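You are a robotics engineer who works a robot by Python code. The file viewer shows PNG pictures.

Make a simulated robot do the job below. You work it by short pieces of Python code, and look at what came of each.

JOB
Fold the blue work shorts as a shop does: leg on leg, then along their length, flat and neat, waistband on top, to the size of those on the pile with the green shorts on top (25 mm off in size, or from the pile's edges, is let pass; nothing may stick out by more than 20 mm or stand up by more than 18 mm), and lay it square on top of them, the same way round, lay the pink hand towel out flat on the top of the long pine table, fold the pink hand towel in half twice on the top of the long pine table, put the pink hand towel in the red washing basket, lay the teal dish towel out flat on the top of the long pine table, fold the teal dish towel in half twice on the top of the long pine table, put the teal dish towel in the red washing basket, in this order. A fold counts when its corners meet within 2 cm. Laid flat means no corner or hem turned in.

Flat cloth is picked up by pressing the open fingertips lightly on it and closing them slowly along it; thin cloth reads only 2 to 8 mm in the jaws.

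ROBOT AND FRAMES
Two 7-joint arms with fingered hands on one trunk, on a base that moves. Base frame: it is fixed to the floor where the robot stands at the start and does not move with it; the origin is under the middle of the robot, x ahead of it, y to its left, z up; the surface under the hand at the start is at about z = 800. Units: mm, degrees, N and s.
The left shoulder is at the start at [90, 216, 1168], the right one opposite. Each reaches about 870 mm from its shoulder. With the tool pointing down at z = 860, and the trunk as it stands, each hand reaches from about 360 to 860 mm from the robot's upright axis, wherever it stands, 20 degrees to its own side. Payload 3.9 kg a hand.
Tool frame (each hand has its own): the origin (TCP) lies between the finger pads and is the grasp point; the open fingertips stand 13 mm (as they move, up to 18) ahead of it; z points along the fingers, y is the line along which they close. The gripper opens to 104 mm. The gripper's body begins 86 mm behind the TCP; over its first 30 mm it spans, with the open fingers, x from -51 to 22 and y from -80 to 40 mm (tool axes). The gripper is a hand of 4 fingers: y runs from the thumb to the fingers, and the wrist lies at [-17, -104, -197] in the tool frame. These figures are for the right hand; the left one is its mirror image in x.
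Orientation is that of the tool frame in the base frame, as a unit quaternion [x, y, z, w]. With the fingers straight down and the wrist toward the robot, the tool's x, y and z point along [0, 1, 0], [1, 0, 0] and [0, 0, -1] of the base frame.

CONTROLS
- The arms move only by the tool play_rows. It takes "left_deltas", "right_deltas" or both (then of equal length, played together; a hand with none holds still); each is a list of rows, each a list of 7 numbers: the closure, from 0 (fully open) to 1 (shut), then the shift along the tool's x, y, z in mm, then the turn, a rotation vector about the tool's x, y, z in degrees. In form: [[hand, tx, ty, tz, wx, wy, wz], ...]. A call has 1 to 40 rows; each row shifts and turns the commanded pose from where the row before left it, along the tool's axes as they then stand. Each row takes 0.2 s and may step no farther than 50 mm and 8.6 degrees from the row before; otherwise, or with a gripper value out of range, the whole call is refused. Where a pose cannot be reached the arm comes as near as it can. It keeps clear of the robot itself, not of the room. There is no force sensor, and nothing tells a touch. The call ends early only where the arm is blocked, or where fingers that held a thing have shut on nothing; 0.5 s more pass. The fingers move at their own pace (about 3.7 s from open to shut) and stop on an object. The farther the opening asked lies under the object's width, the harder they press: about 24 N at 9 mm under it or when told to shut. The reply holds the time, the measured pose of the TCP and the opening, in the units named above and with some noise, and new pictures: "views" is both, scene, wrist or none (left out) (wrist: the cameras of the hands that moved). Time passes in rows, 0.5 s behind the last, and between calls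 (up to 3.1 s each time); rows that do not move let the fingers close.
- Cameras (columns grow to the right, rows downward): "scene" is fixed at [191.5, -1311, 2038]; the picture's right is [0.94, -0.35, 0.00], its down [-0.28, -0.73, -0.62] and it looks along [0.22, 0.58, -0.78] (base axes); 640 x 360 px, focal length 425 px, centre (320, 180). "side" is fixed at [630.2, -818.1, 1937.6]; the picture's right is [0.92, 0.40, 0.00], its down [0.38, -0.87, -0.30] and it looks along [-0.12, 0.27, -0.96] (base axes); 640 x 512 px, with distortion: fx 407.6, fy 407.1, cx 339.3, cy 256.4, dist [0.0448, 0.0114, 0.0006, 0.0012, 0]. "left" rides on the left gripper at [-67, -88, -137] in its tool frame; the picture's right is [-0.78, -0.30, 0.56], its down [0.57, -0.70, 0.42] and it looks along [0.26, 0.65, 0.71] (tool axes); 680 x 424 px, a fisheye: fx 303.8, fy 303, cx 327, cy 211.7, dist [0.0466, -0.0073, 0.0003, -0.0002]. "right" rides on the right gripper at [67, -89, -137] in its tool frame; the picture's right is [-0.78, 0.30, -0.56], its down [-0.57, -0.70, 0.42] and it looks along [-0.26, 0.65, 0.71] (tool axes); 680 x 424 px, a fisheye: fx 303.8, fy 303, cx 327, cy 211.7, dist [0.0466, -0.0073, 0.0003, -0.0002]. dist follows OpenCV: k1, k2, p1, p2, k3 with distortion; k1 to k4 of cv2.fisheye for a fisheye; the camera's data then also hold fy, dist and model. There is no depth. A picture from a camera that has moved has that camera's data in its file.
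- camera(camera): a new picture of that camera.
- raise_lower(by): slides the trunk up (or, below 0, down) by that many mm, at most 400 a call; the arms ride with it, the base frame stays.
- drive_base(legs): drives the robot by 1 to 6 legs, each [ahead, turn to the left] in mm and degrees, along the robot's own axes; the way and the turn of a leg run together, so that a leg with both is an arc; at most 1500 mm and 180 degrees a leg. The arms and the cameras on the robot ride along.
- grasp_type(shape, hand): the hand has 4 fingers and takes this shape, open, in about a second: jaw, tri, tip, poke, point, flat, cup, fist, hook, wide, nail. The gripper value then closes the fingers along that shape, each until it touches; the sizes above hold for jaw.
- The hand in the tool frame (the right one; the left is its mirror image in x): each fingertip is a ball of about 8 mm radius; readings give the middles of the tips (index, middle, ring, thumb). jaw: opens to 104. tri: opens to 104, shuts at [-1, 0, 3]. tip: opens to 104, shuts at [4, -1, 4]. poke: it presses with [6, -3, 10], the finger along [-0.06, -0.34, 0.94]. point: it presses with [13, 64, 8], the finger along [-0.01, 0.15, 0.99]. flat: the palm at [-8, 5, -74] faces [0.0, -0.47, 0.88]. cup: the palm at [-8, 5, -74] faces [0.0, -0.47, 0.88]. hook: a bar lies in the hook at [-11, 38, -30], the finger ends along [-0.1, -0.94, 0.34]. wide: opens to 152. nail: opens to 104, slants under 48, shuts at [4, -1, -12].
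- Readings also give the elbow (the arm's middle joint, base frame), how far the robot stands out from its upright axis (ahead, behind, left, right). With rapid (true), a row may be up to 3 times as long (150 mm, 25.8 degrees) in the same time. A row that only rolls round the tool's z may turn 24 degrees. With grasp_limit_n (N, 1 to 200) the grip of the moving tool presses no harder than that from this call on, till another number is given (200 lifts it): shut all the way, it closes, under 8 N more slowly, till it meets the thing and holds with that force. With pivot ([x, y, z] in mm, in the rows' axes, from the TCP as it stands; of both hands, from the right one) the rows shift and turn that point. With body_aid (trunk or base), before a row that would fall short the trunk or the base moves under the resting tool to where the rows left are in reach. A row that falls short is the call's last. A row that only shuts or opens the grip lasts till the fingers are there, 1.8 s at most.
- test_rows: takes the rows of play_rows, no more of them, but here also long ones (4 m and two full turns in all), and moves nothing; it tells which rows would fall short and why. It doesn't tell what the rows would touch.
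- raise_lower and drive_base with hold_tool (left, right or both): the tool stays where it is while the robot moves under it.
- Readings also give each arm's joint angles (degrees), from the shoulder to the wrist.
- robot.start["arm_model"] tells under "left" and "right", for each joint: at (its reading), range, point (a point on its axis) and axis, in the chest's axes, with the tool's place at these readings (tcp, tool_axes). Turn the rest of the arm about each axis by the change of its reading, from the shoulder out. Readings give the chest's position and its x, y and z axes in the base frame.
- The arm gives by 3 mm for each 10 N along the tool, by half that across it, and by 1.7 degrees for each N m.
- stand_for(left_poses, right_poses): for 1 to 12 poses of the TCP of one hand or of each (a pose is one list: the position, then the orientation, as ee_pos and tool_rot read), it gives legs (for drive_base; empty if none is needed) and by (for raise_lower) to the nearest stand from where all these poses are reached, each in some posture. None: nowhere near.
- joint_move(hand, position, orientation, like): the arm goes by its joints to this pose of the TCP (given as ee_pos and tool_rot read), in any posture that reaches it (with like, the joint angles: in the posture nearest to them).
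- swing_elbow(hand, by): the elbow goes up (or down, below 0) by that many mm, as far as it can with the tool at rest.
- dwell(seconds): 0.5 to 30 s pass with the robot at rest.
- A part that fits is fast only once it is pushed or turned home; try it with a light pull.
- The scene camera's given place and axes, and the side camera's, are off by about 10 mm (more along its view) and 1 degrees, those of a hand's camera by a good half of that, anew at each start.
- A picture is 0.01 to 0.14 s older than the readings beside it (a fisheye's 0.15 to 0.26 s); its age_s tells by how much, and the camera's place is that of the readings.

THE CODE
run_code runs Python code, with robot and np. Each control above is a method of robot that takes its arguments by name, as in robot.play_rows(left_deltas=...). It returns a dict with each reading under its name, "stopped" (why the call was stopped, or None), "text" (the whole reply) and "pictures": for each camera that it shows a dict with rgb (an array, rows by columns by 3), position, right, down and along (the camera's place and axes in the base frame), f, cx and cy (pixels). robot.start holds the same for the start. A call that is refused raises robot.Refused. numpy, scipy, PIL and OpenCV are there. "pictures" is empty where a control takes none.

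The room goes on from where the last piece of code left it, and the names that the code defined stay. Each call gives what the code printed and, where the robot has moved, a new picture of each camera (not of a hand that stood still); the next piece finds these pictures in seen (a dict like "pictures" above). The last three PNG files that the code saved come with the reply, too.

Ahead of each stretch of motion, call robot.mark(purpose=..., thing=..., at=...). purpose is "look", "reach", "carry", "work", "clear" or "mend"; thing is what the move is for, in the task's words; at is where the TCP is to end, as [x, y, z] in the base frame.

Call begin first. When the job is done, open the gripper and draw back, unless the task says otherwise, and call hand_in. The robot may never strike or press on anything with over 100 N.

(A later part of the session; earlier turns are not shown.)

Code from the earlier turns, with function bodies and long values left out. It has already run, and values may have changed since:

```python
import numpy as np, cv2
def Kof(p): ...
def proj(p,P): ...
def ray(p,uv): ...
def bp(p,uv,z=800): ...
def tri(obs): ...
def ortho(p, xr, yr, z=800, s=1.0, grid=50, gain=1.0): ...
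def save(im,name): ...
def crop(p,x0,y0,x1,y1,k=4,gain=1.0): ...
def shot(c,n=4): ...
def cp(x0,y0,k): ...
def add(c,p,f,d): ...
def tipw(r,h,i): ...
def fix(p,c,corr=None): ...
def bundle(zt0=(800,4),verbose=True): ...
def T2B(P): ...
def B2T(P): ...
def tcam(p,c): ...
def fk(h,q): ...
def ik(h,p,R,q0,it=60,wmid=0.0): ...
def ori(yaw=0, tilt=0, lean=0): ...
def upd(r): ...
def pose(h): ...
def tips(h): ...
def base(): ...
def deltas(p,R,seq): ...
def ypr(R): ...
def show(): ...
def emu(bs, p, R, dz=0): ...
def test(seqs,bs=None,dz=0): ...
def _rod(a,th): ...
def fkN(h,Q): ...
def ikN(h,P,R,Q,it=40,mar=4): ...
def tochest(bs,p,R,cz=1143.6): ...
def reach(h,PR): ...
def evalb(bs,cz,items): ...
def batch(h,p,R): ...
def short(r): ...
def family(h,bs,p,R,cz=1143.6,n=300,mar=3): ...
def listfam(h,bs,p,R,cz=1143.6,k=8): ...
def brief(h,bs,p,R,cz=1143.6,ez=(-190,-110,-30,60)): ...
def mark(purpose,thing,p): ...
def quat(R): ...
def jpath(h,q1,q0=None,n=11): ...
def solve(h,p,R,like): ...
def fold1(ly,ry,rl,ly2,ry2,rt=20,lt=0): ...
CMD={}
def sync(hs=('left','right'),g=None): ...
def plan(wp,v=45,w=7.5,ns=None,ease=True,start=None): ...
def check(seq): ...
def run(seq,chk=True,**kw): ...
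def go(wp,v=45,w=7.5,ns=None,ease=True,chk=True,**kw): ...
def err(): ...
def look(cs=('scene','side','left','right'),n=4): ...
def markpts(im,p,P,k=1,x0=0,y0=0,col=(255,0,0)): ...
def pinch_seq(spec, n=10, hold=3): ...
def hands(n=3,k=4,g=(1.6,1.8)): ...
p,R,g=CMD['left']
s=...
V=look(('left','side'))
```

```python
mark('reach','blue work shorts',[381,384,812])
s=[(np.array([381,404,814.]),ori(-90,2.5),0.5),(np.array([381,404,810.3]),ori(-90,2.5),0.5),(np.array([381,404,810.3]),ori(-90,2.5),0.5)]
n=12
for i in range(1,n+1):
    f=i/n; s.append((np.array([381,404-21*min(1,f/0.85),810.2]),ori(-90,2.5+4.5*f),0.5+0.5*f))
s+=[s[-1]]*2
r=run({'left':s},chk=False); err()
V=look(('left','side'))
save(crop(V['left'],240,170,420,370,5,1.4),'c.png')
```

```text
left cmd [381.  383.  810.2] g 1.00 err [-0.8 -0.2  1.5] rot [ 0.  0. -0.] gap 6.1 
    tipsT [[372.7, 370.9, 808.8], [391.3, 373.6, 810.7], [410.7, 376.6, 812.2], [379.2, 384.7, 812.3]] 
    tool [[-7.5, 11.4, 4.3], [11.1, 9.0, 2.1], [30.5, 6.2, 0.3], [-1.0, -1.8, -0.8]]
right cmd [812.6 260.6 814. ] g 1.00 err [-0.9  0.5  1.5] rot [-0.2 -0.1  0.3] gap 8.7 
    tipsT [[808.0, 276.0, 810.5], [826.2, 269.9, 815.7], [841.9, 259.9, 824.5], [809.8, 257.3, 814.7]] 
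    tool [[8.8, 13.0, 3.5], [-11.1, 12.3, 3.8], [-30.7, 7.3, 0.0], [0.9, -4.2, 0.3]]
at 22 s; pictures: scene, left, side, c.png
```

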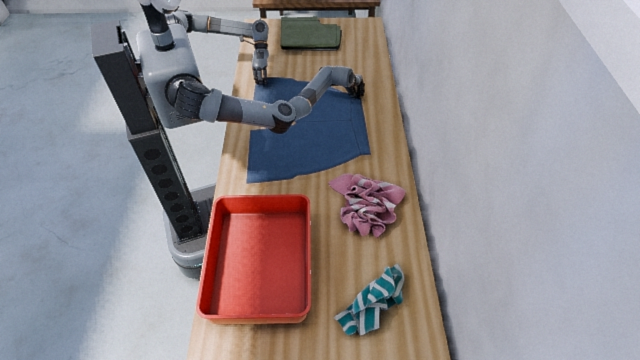

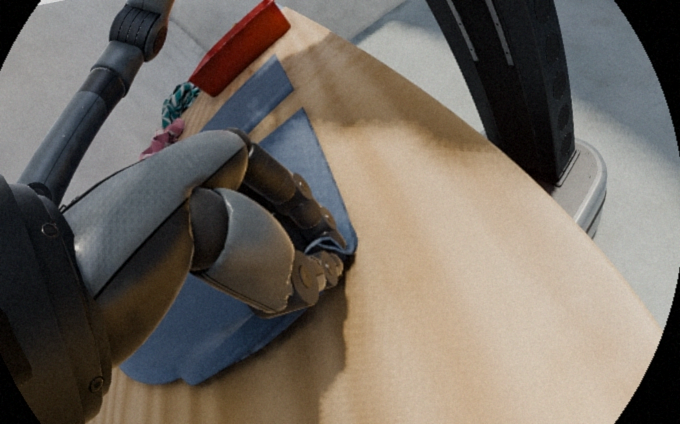

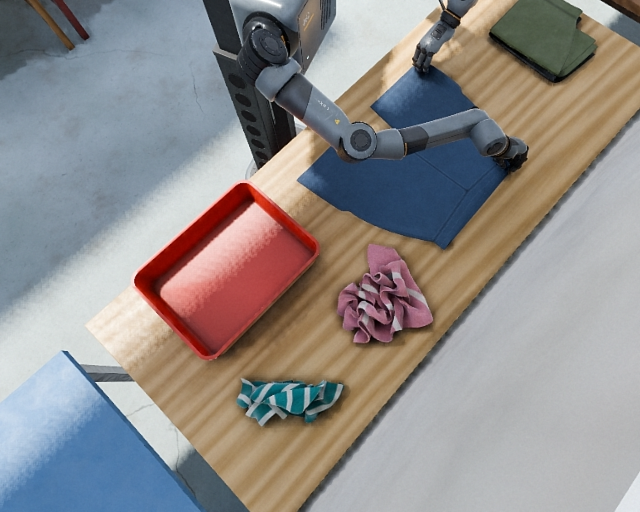

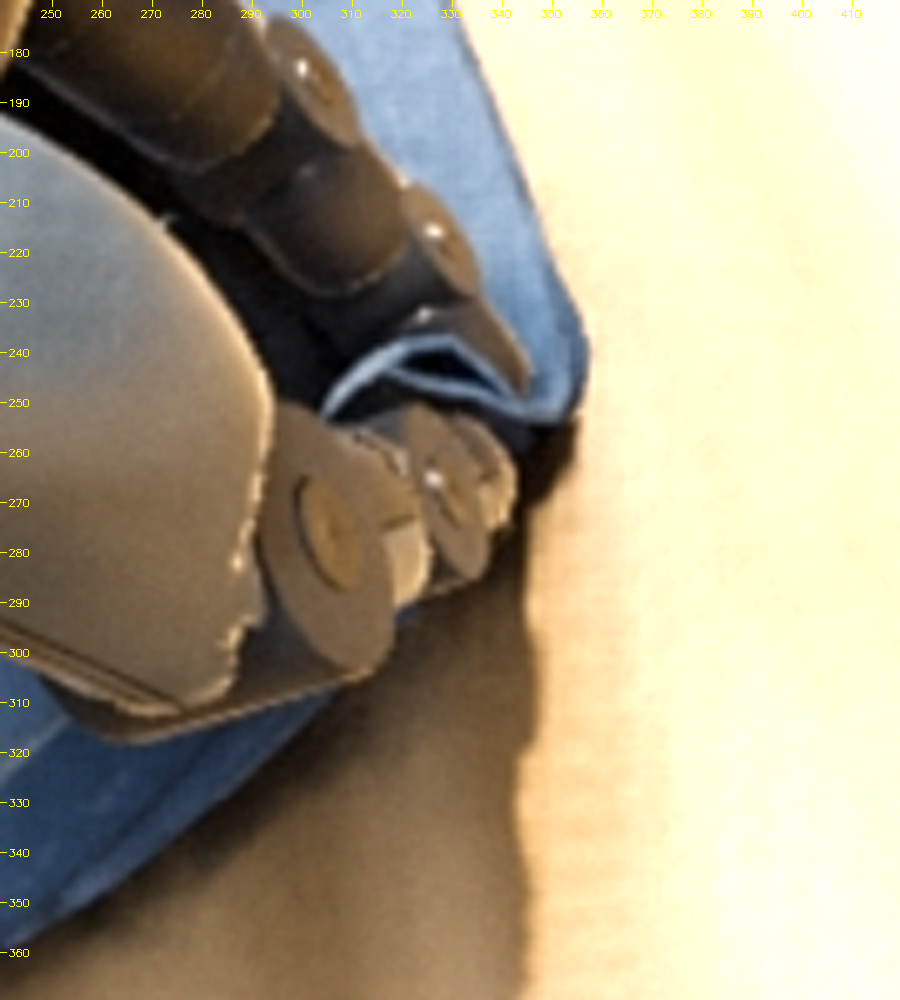

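```python
def arc(p0,p1,H,a):
    f=(1-np.cos(np.radians(a)))/2; p=np.array(p0,float)*(1-f)+np.array(p1,float)*f; p[2]+=H*np.sin(np.radians(a)); return p
L0=CMD['left'][0].copy(); R0p=CMD['right'][0].copy(); L0[2]=813; R0p[2]=817
L1=np.array([391,-153,824.]); R1=np.array([820,-33,828.])
angs=[8,25,45,70,90,110,135,155,165]
def lerp(a,b,f): return a+(b-a)*f
wp={'left':[],'right':[]}
for a in angs:
    f=a/180
    wp['left'].append((arc(L0,L1,185,a),ori(lerp(-90,-96,f),np.interp(a,[0,40,90,165],[7,10,0,-22])),1))
    wp['right'].append((arc(R0p,R1,105,a),ori(lerp(74,102,min(1,f*1.1)),np.interp(a,[0,40,90,165],[3.5,0,5,25]),lerp(-16,-10,f)),1))
seq=plan(wp,v=32); print(len(seq['left']),check(seq))
```

```text
23 None
at 22 s; pictures: scene, side
```

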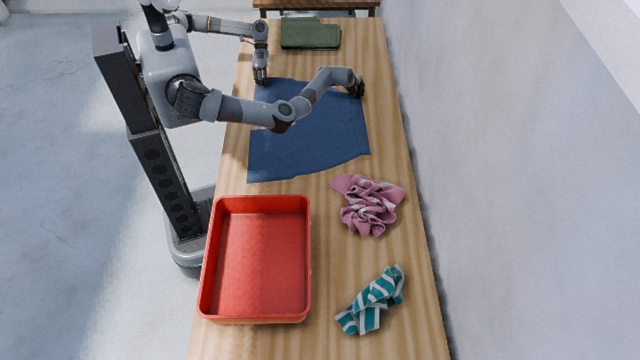

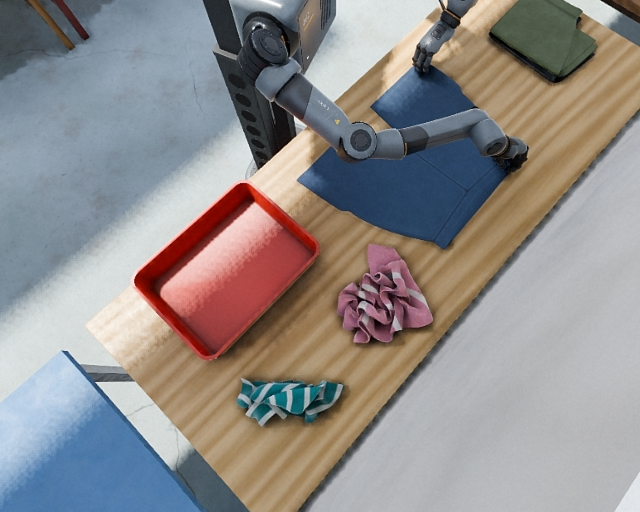

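```python
L1=np.array([391,-148,824.]); R1=np.array([820,-26,828.])
wp={'left':[],'right':[]}
for a in angs:
    f=a/180
    wp['left'].append((arc(L0,L1,175,a),ori(lerp(-90,-96,f),np.interp(a,[0,40,90,165],[7,10,0,-22])),1))
    wp['right'].append((arc(R0p,R1,100,a),ori(lerp(74,102,min(1,f*1.1)),np.interp(a,[0,40,90,165],[3.5,0,5,25]),lerp(-16,-10,f)),1))
mark('work','blue work shorts',wp['left'][-1][0])
r=go(wp,v=30); show()
V=look()
save(ortho(V['side'],(300,900),(-300,300),z=806,s=1.6,grid=50),'a.png')
```

```text
STOPPED stopped in row 24 (left hand): the arm was blocked (arm near the other arm); the commanded pose is now the measured one clock: 27.4
left_ee_pos: [324.9, -254.6, 882.5]
left_tool_rot: [0.96, -0.212, 0.038, -0.179]
left_finger_gap: 5.5
left_shape: jaw
left_fingertips: [[-7.5, 11.4, 4.3], [11.1, 9.0, 2.1], [29.3, 4.8, 0.2], [0.0, -2.1, -1.1]]
left_joint angles: [85.7, -5.0, -74.8, 80.3, -95.9, 73.6, 165.0]
left_elbow: [446.0, 90.9, 1109.9]
right_ee_pos: [766.6, -290.4, 862.0]
right_tool_rot: [0.05, 0.973, 0.197, 0.107
t 27.4 stopped stopped in row 24 (left hand): the arm was blocked (arm near the other arm); the commanded pose is now the measured one base [96.  35.6 19.4] chest z 1142.7
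left [ 391.3 -131.5  882.5] ypr [-95.4 -21.1  -0.2] gap 5.5 q [86.0, -5.0, -75.0, 80.0, -96.0, 74.0, 165.0] elb [ 390.  235. 1110.]
   tips [[-7.5, 11.4, 4.3], [11.1, 9.0, 2.1], [29.3, 4.8, 0.2], [0.0, -2.1, -1.1]]
right [819.6 -17.8 862. ] ypr [101.3  23.7 -10.9] gap 2.6 q [47.0, 48.0, -23.0, 52.0, 115.0, -81.0, -92.0] elb [ 499. -245. 1043.]
   tips [[8.3, 11.1, 4.9], [-11.3, 11.0, 5.9], [-29.7, 4.0, 0.3], [0.2, -8.0, 2.5]]
at 28 s; pictures: scene, right, left, side, a.png
```

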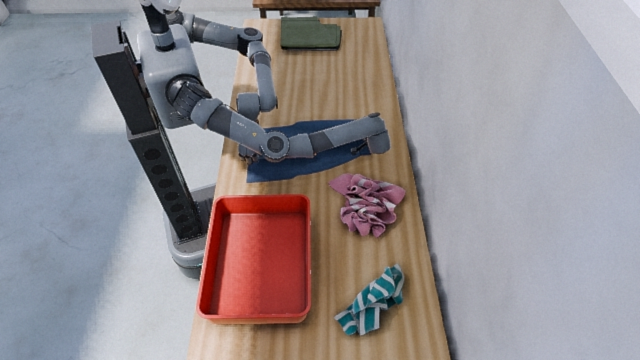

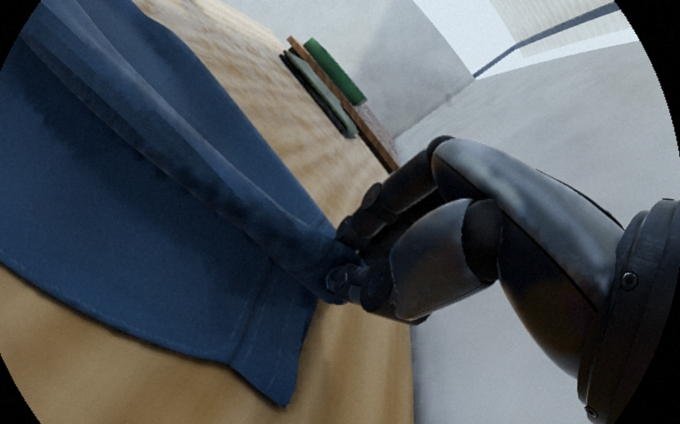

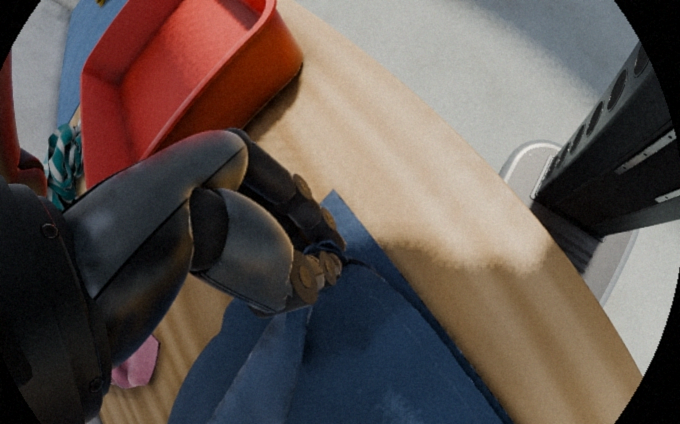

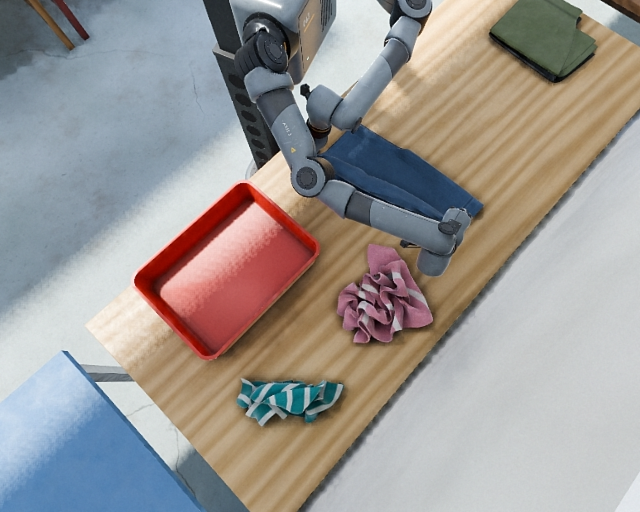

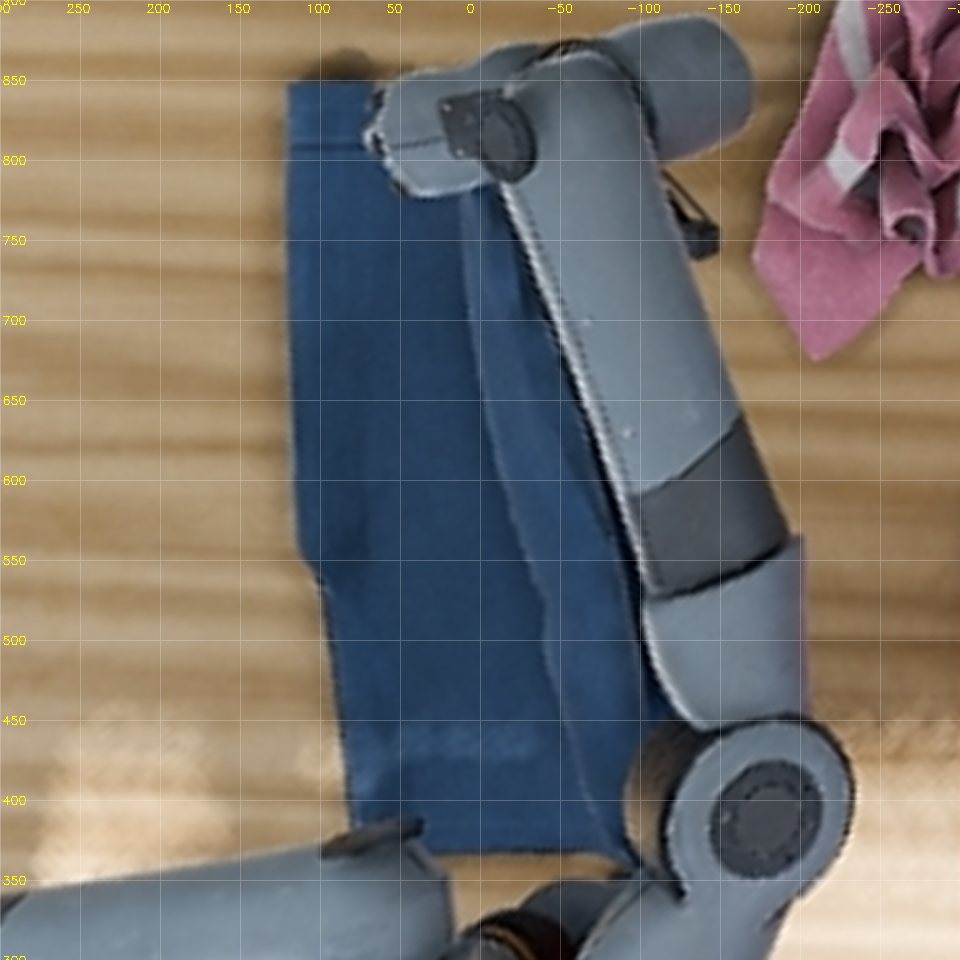

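```python
save(crop(V['right'],0,0,420,424,3,1.9),'a.png')
save(crop(V['left'],160,150,520,424,3,1.8),'b.png')
save(crop(V['side'],300,100,500,290,6,1.5),'c.png')
err()
```

```text
left cmd [ 391.3 -131.5  882.5] g 1.00 err [0. 0. 0.] rot [0. 0. 0.] gap 5.5 
    tipsT [[382.9, -139.9, 874.4], [401.6, -140.2, 877.3], [420.0, -138.7, 880.5], [391.4, -130.0, 884.3]] 
    tool [[-7.5, 11.4, 4.3], [11.1, 9.0, 2.1], [29.3, 4.8, 0.2], [0.0, -2.1, -1.1]]
right cmd [819.6 -17.8 862. ] g 1.00 err [0. 0. 0.] rot [0. 0. 0.] gap 2.6 
    tipsT [[809.2, -7.6, 860.4], [828.2, -3.4, 863.2], [847.2, -8.5, 868.9], [821.6, -23.9, 856.6]] 
    tool [[8.3, 11.1, 4.9], [-11.3, 11.0, 5.9], [-29.7, 4.0, 0.3], [0.2, -8.0, 2.5]]
at 28 s; pictures: a.png, b.png, c.png
```

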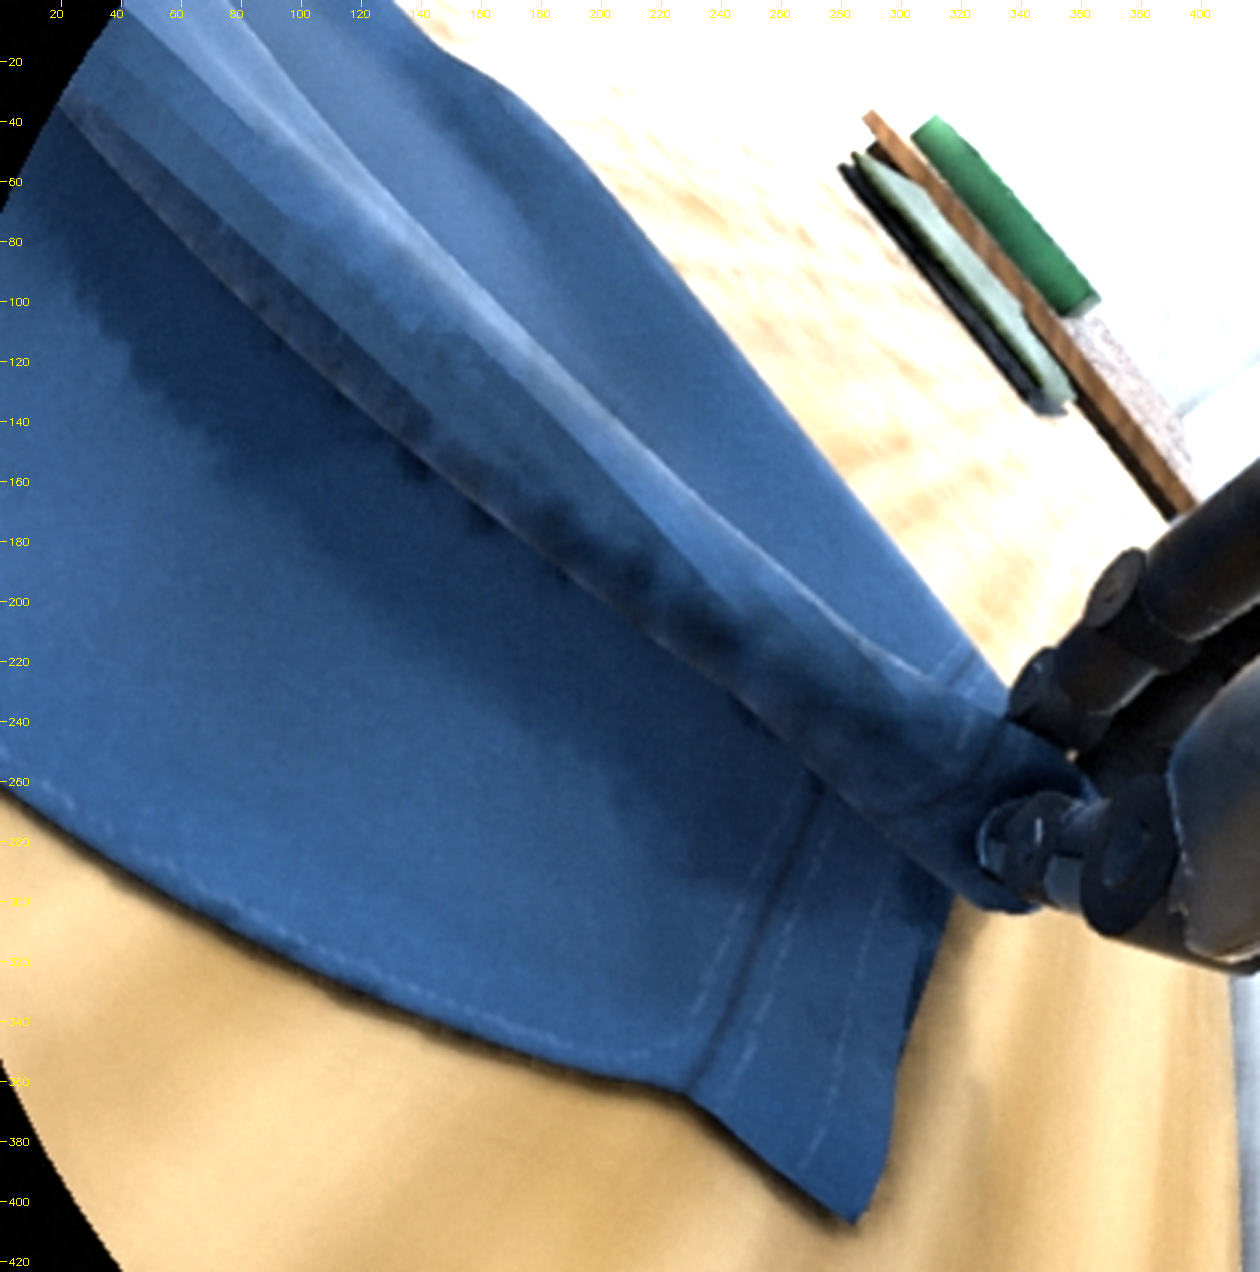

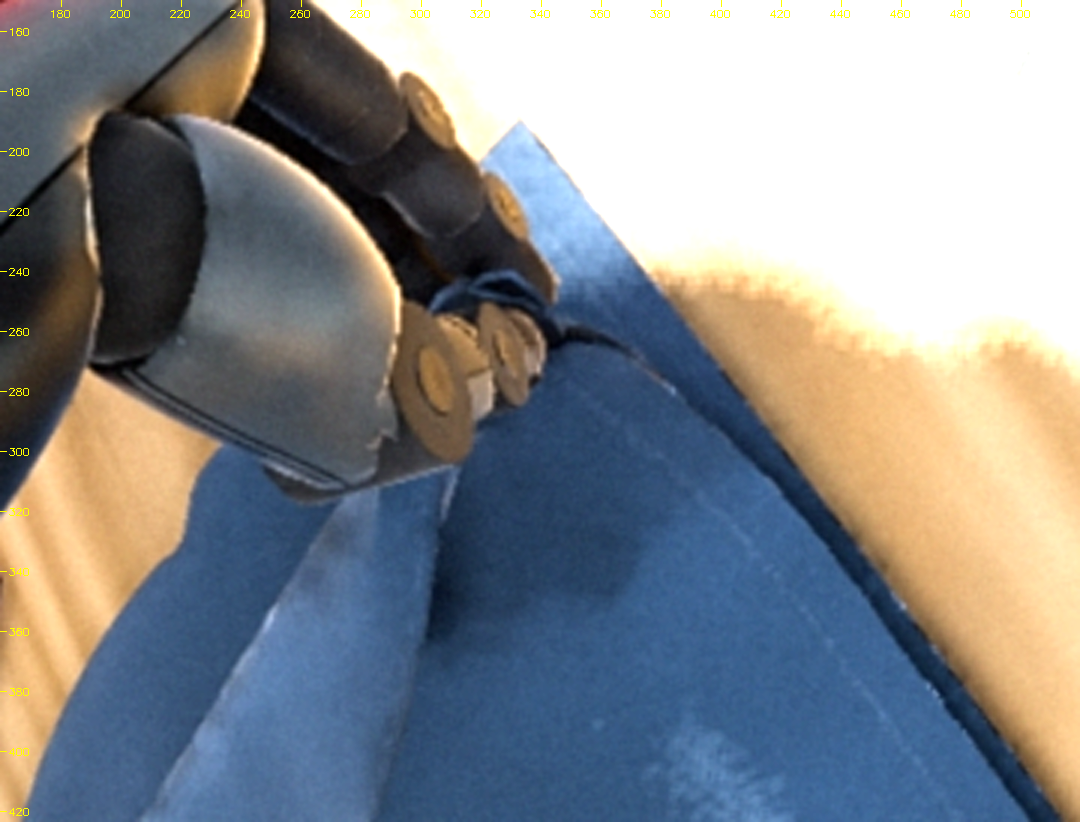

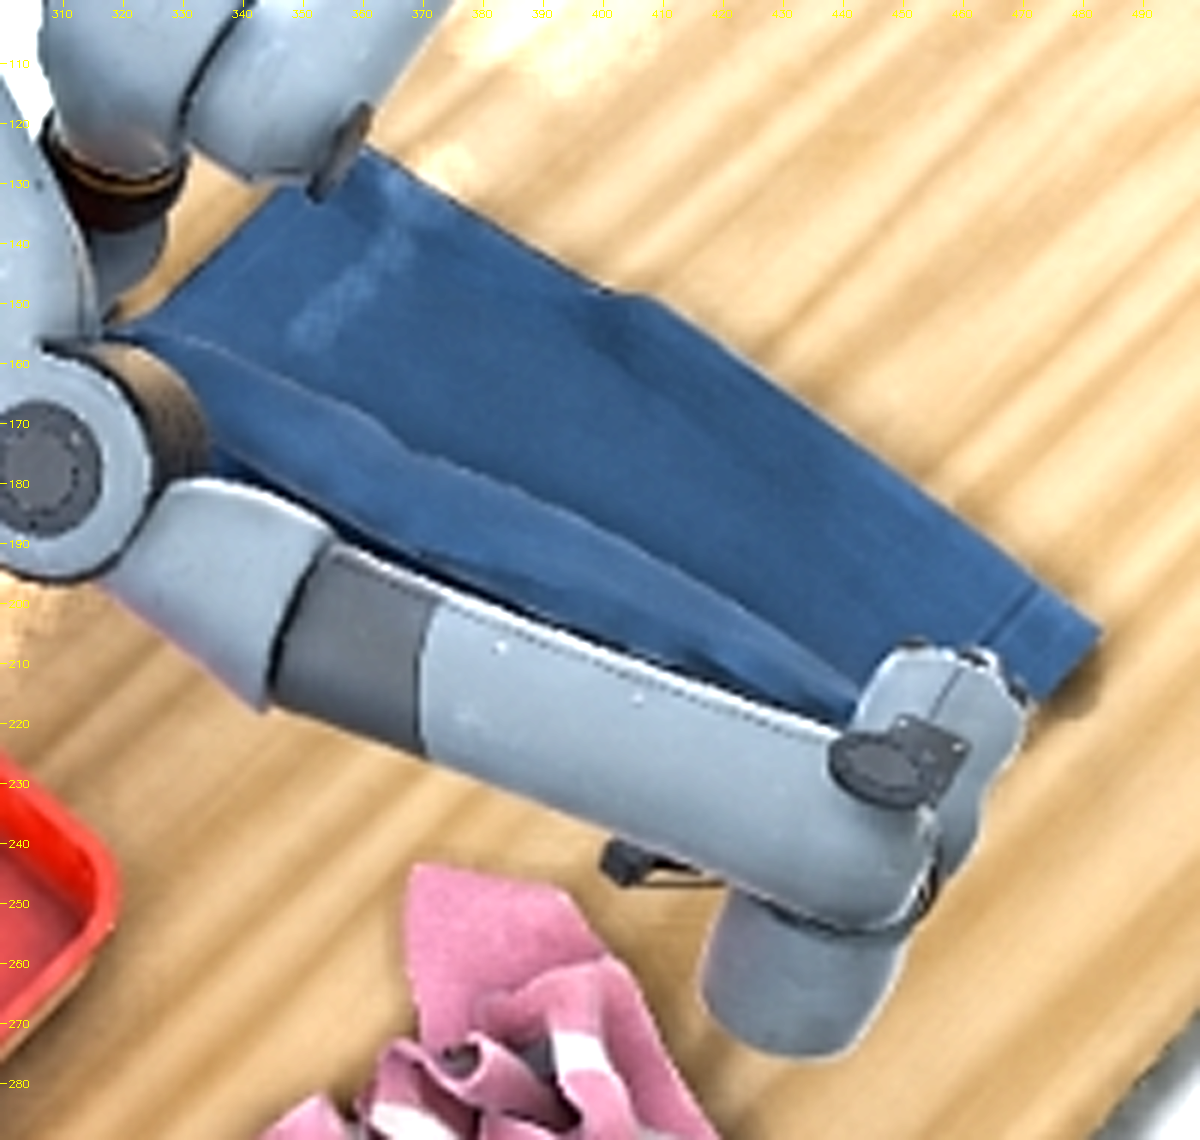

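```python
print(bp(V['right'],cp(0,0,3)(855,1222),806), bp(V['left'],cp(160,150,3)(520,122),803))
for t in (-15,-22,-30):
    wl=[([391,-150,850],ori(-96,t),1),([391,-157,824],ori(-96,t),1),([391,-185,826],ori(-96,t),1),([391,-200,860],ori(-96,t),1)]
    print(t,check(plan({'left':wl},v=25)))
for t in (25,35):
    wr=[([820,-28,845],ori(102,t,-10),1),([820,-33,828],ori(102,t,-10),1),([820,-70,835],ori(102,t,-10),1),([800,-100,900],ori(90,t,-10),1)]
    print(t,check(plan({'right':wr},v=25)))
```

```text
[[847.2 -77.8 806. ]] [[ 375.3 -201.1  803. ]]
-15 {'left hand would fall short': 'row 5, 6, 7, 8 (row 5: the arm would meet the other arm; short by 6.0 mm and 0.0 degrees; no clear posture reaches the last pose from here; it does with the base -100.0 mm ahead and 0.0 to the left; it does with the tool turned by [-14.0, -5.0, -3.0] degrees about the base axes; with body_aid the robot looks for a place from which the rows are in reach)'}
-22 {'left hand would fall short': 'row 2, 3, 4, 5, 6, 7 (row 2: the arm would meet the other arm; short by 15.0 mm and 0.0 degrees; no clear posture reaches the last pose from here; it does with the tool turned by [-28.0, -9.0, -8.0] degrees about the base axes; with body_aid the robot looks for a place from which the rows are in reach)'}
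-30 {'left hand would fall short': 'row 1, 2, 3, 4, 5, 6, 7 (row 1: the arm would meet the other arm; short by 4.0 mm and 1.0 degrees; no clear posture reaches the last pose from here; it does with the tool turned by [-27.0, 13.0, 0.0] degrees about the base axes; with body_aid the robot looks for a place from which the rows are in reach)'}
25 {'right hand would fall short': 'row 2 (row 2: the arm would meet the other arm; short by 10.0 mm and 1.0 degrees; another posture of the arm reaches the last pose; with body_aid the robot looks for a place from which the rows are in reach)'}
35 {'right hand would fall short': 'row 2, 3 (row 2: the arm would meet the other arm; short by 7.0 mm and 4.0 degrees; another posture of the arm reaches the last pose; with body_aid the robot looks for a place from which the rows are in reach)'}
at 28 s; pictures: scene, side
```

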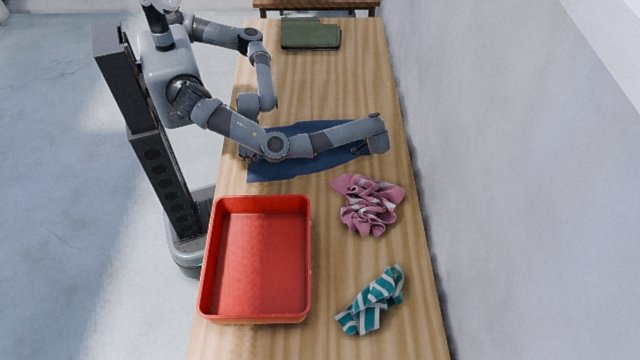

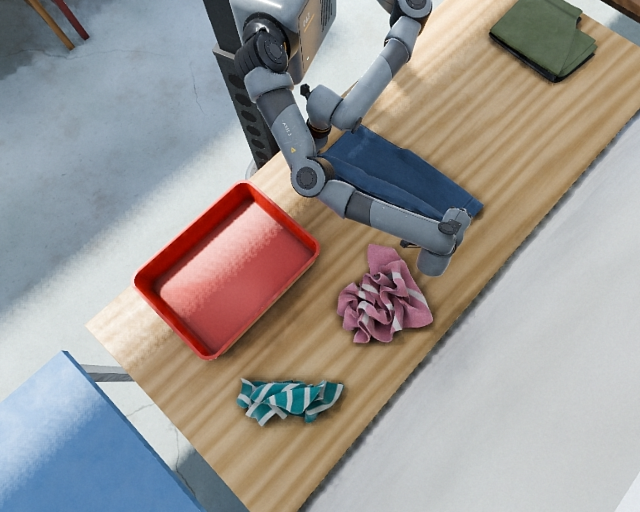

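```python
wp={'left':[([392,-141,855],ori(-94,-10),1),([393,-153,823],ori(-92,-8),1)],
    'right':[([820,-24,850],ori(101,26,-11),1),([820,-36,827],ori(100,33,-11),1)]}
print(check(plan({'left':wp['left']},v=15)))
mark('work','blue work shorts',wp['left'][-1][0])
r=go(wp,v=15,w=4,chk=False); err()
V=look()
save(ortho(V['side'],(300,900),(-300,300),z=808,s=1.6,grid=50),'a.png')
```

```text
None
left cmd [ 393. -153.  823.] g 1.00 err [-0.6 -0.7 -0.3] rot [ 0.  -0.1  0.1] gap 5.5 
    tipsT [[384.5, -164.1, 816.9], [403.2, -162.7, 819.3], [421.5, -159.5, 821.8], [392.5, -151.8, 824.1]] 
    tool [[-7.5, 11.4, 4.3], [11.1, 9.0, 2.1], [29.3, 4.8, 0.2], [0.0, -2.1, -1.1]]
right cmd [820. -36. 827.] g 1.00 err [-0.4 -0.7 -0.3] rot [-0.1 -0.   0.1] gap 2.9 
    tipsT [[809.3, -26.9, 827.9], [828.2, -22.6, 829.9], [847.3, -28.3, 834.2], [820.0, -41.0, 822.3]] 
    tool [[8.0, 11.1, 3.9], [-11.3, 11.0, 5.9], [-29.7, 4.0, 0.3], [1.1, -5.9, 1.2]]
at 30 s; pictures: scene, right, left, side, a.png
```

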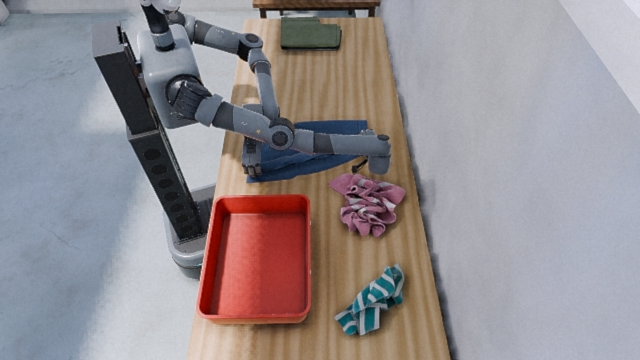

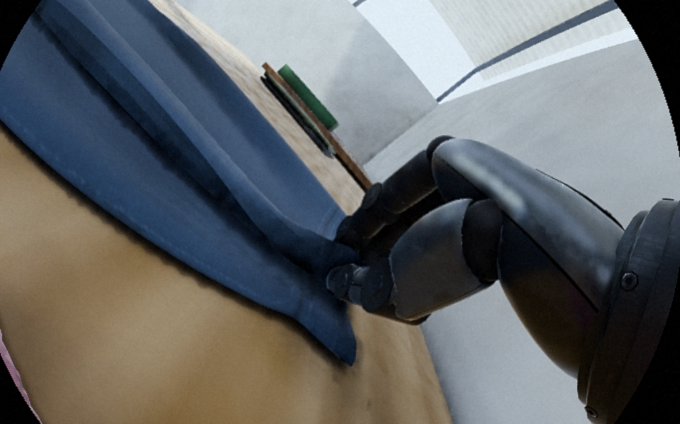

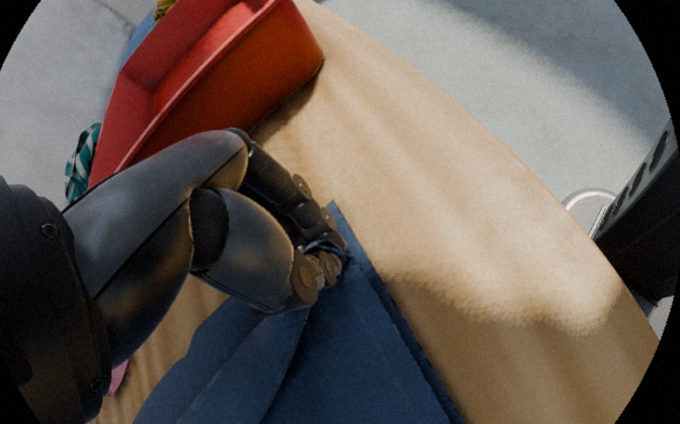

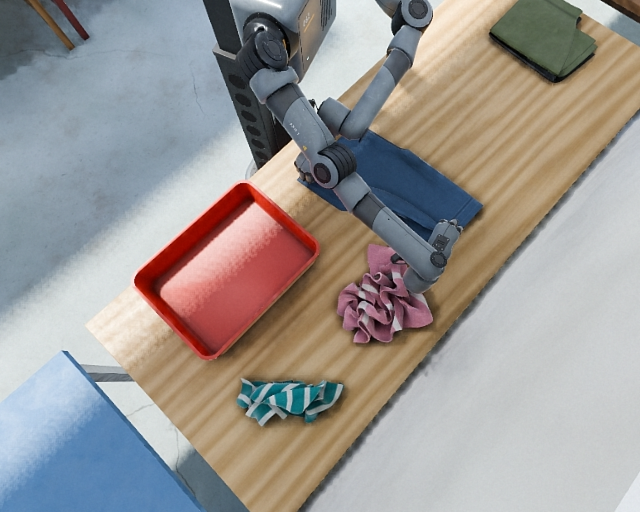

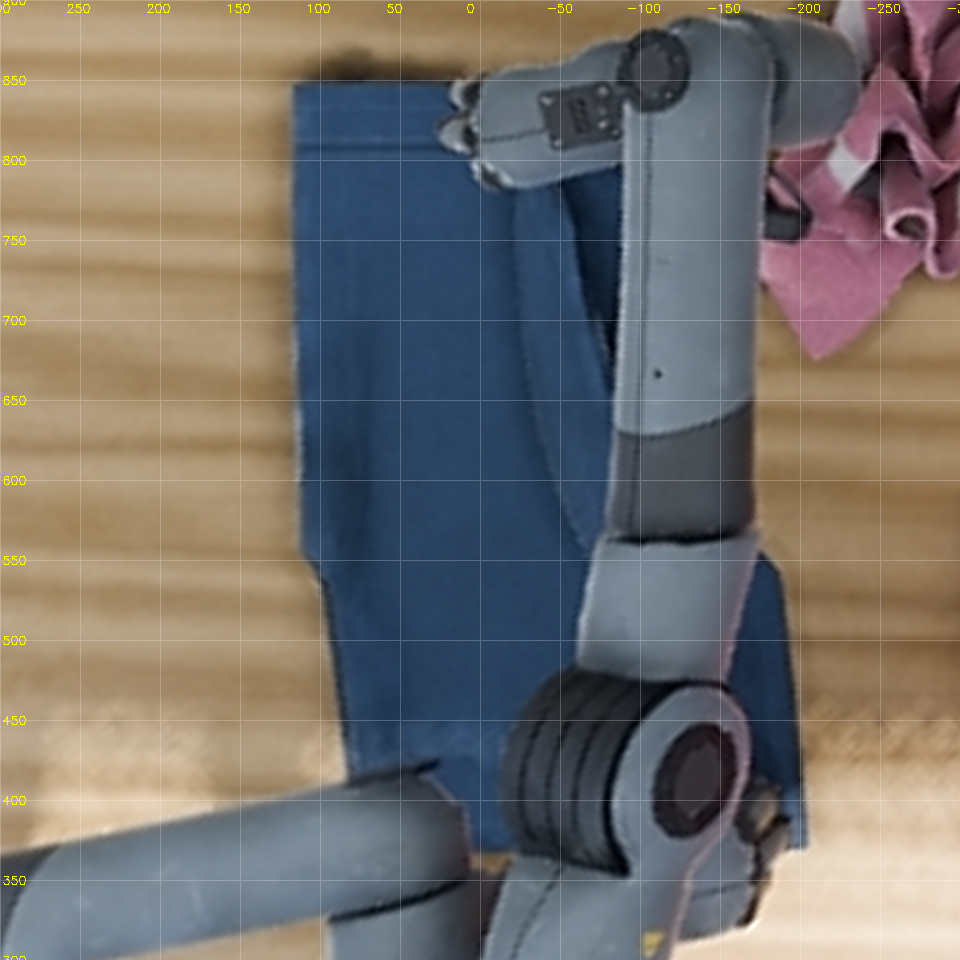

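```python
save(crop(V['right'],0,0,420,424,3,1.9),'a.png')
save(crop(V['left'],120,150,480,424,3,2.0),'b.png')
save(crop(V['scene'],230,100,400,200,7,1.6),'c.png')
```

```text
at 30 s; pictures: a.png, b.png, c.png
```

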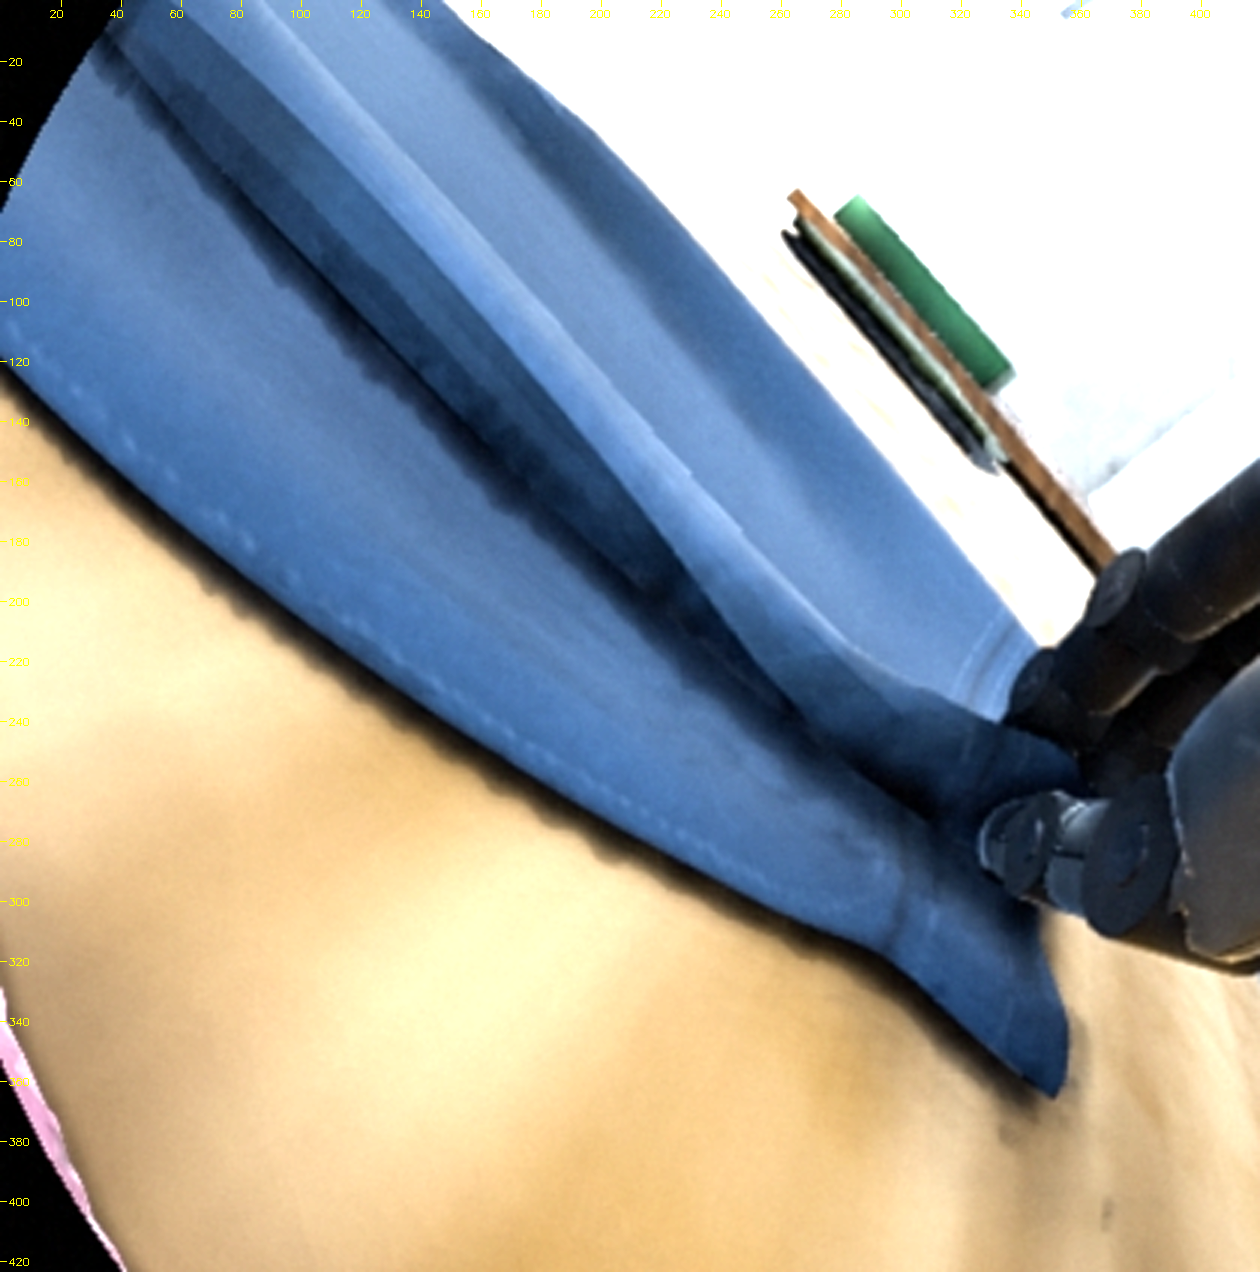

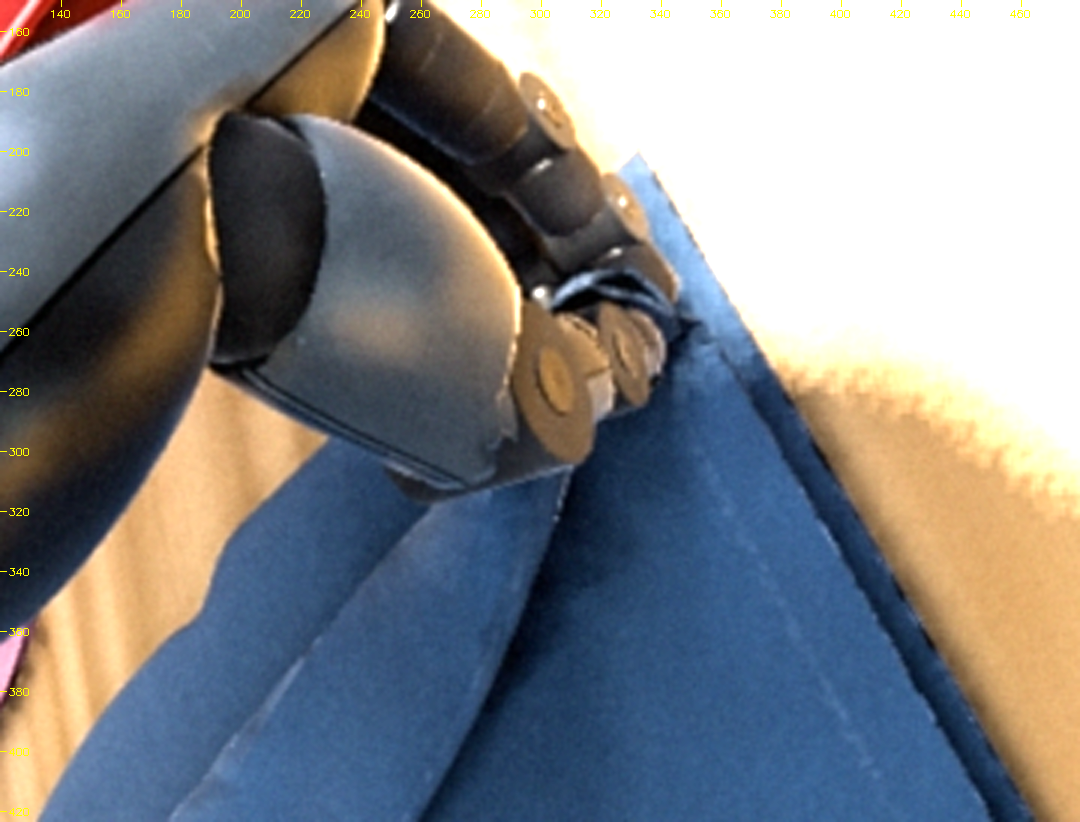

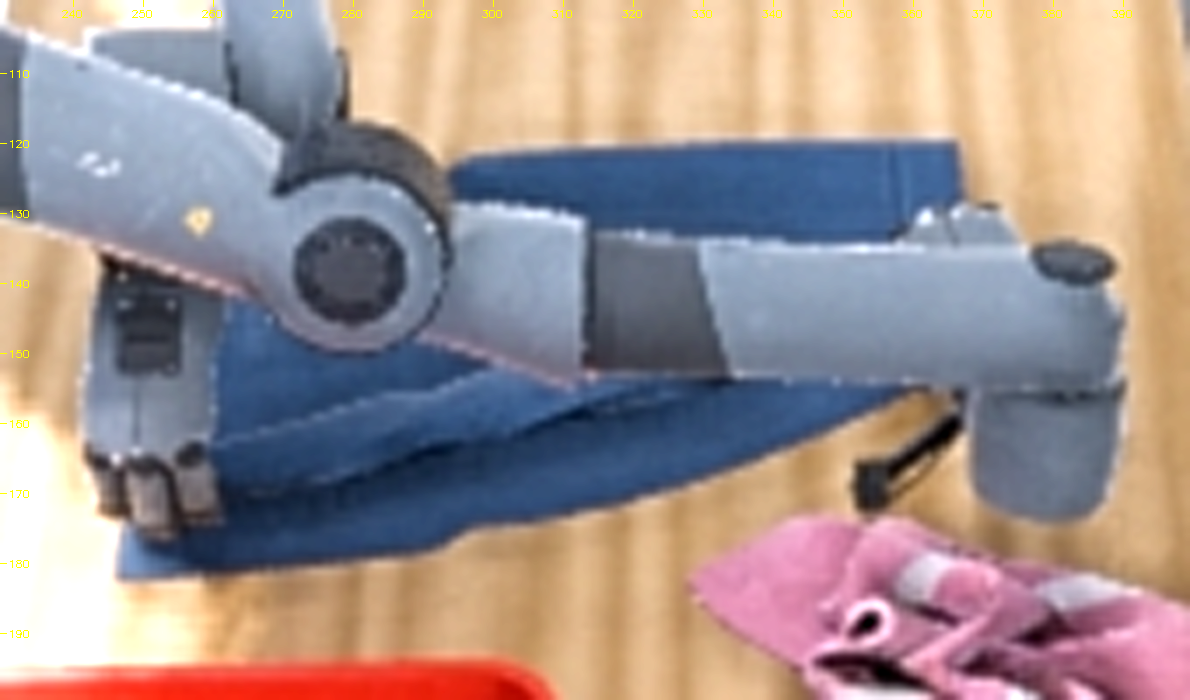

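```python
wp={'left':[([393,-166,824],ori(-92,-7),0.75),([393,-179,825],ori(-92,-5),0.5),([393,-186,824],ori(-92,-2),0.5),([393,-186,824],ori(-92,-2),0.5),([393,-186,824],ori(-92,-2),0.5)],
    'right':[([820,-30,832],ori(100,31,-11),0.82),([820,-45,831],ori(99,22,-11),0.7),([818,-85,828],ori(96,10,-11),0.68),([812,-118,838],ori(93,4,-10),0.66),([770,-150,930],ori(90,0,-5),0.6)]}
seq=plan(wp,v=22,w=4,ns=[5,4,0,0,0]); print(len(seq['left']),check({'right':seq['right']}),check({'left':seq['left']}))
mark('clear','blue work shorts',wp['right'][-1][0])
r=run(seq,chk=False); err()
V=look()
save(ortho(V['side'],(300,900),(-300,300),z=808,s=1.6,grid=50),'a.png')
```

```text
21 None None
left cmd [ 393. -186.  824.] g 0.50 err [-0.3 -0.6  0.1] rot [-0.  -0.   0.1] gap 49.6 
    tipsT [[380.8, -218.6, 819.2], [402.6, -219.8, 818.9], [423.1, -222.2, 822.9], [394.5, -152.0, 822.5]] 
    tool [[-10.8, 32.5, 3.8], [11.1, 33.0, 4.1], [31.6, 34.5, 0.0], [0.5, -34.6, 2.8]]
right cmd [ 770. -150.  930.] g 0.60 err [ 0.5 -1.2 -0.1] rot [ 0.  -0.2 -0.1] gap 40.3 
    tipsT [[761.8, -123.5, 926.1], [781.7, -123.6, 927.0], [802.2, -123.0, 932.9], [770.6, -180.2, 926.8]] 
    tool [[8.9, 27.7, 3.0], [-11.0, 27.6, 3.9], [-32.0, 28.1, -0.1], [0.2, -29.0, 3.1]]
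at 35 s; pictures: scene, right, left, side, a.png
```

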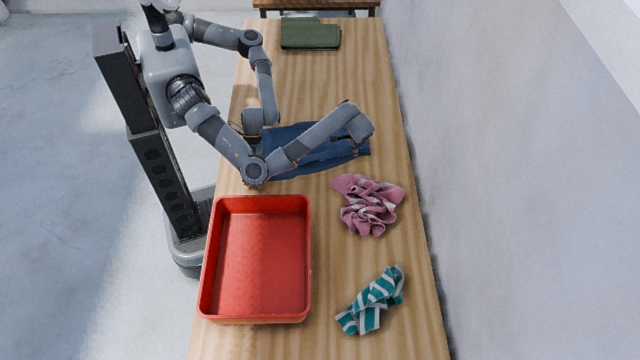

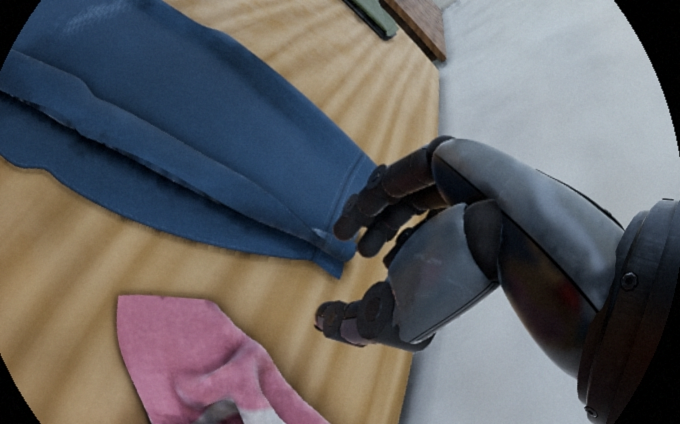

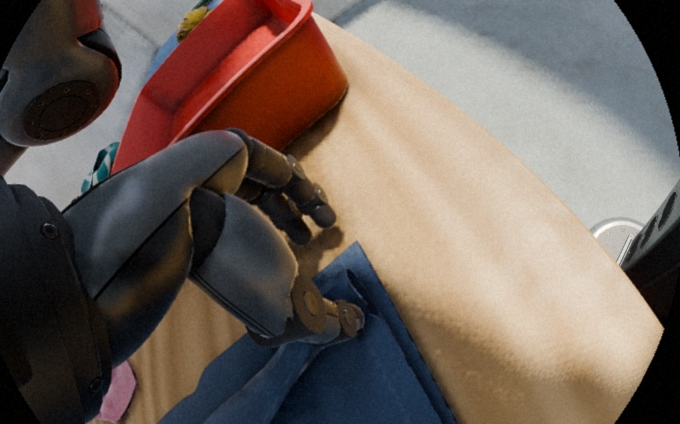

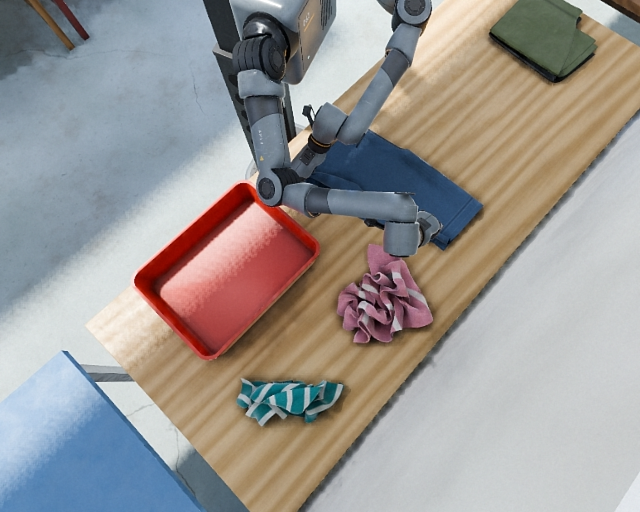

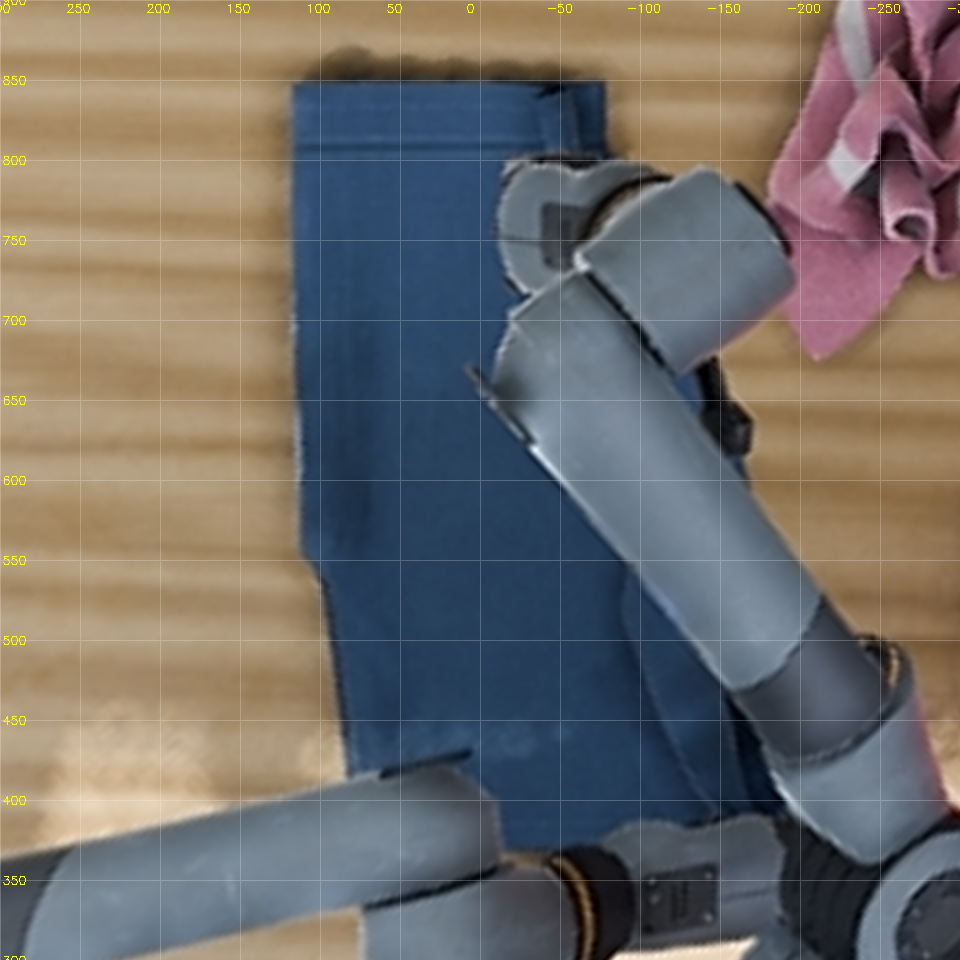

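```python
save(crop(V['right'],0,0,400,330,3,1.9),'a.png')
save(crop(V['left'],180,200,460,424,4,2.0),'b.png')
save(np.hstack([ortho(V['right'],(400,880),(-250,150),z=815,s=2,grid=50,gain=1.8),ortho(V['left'],(330,810),(-250,150),z=815,s=2,grid=50,gain=1.8)]),'c.png')
```

```text
at 35 s; pictures: a.png, b.png, c.png
```

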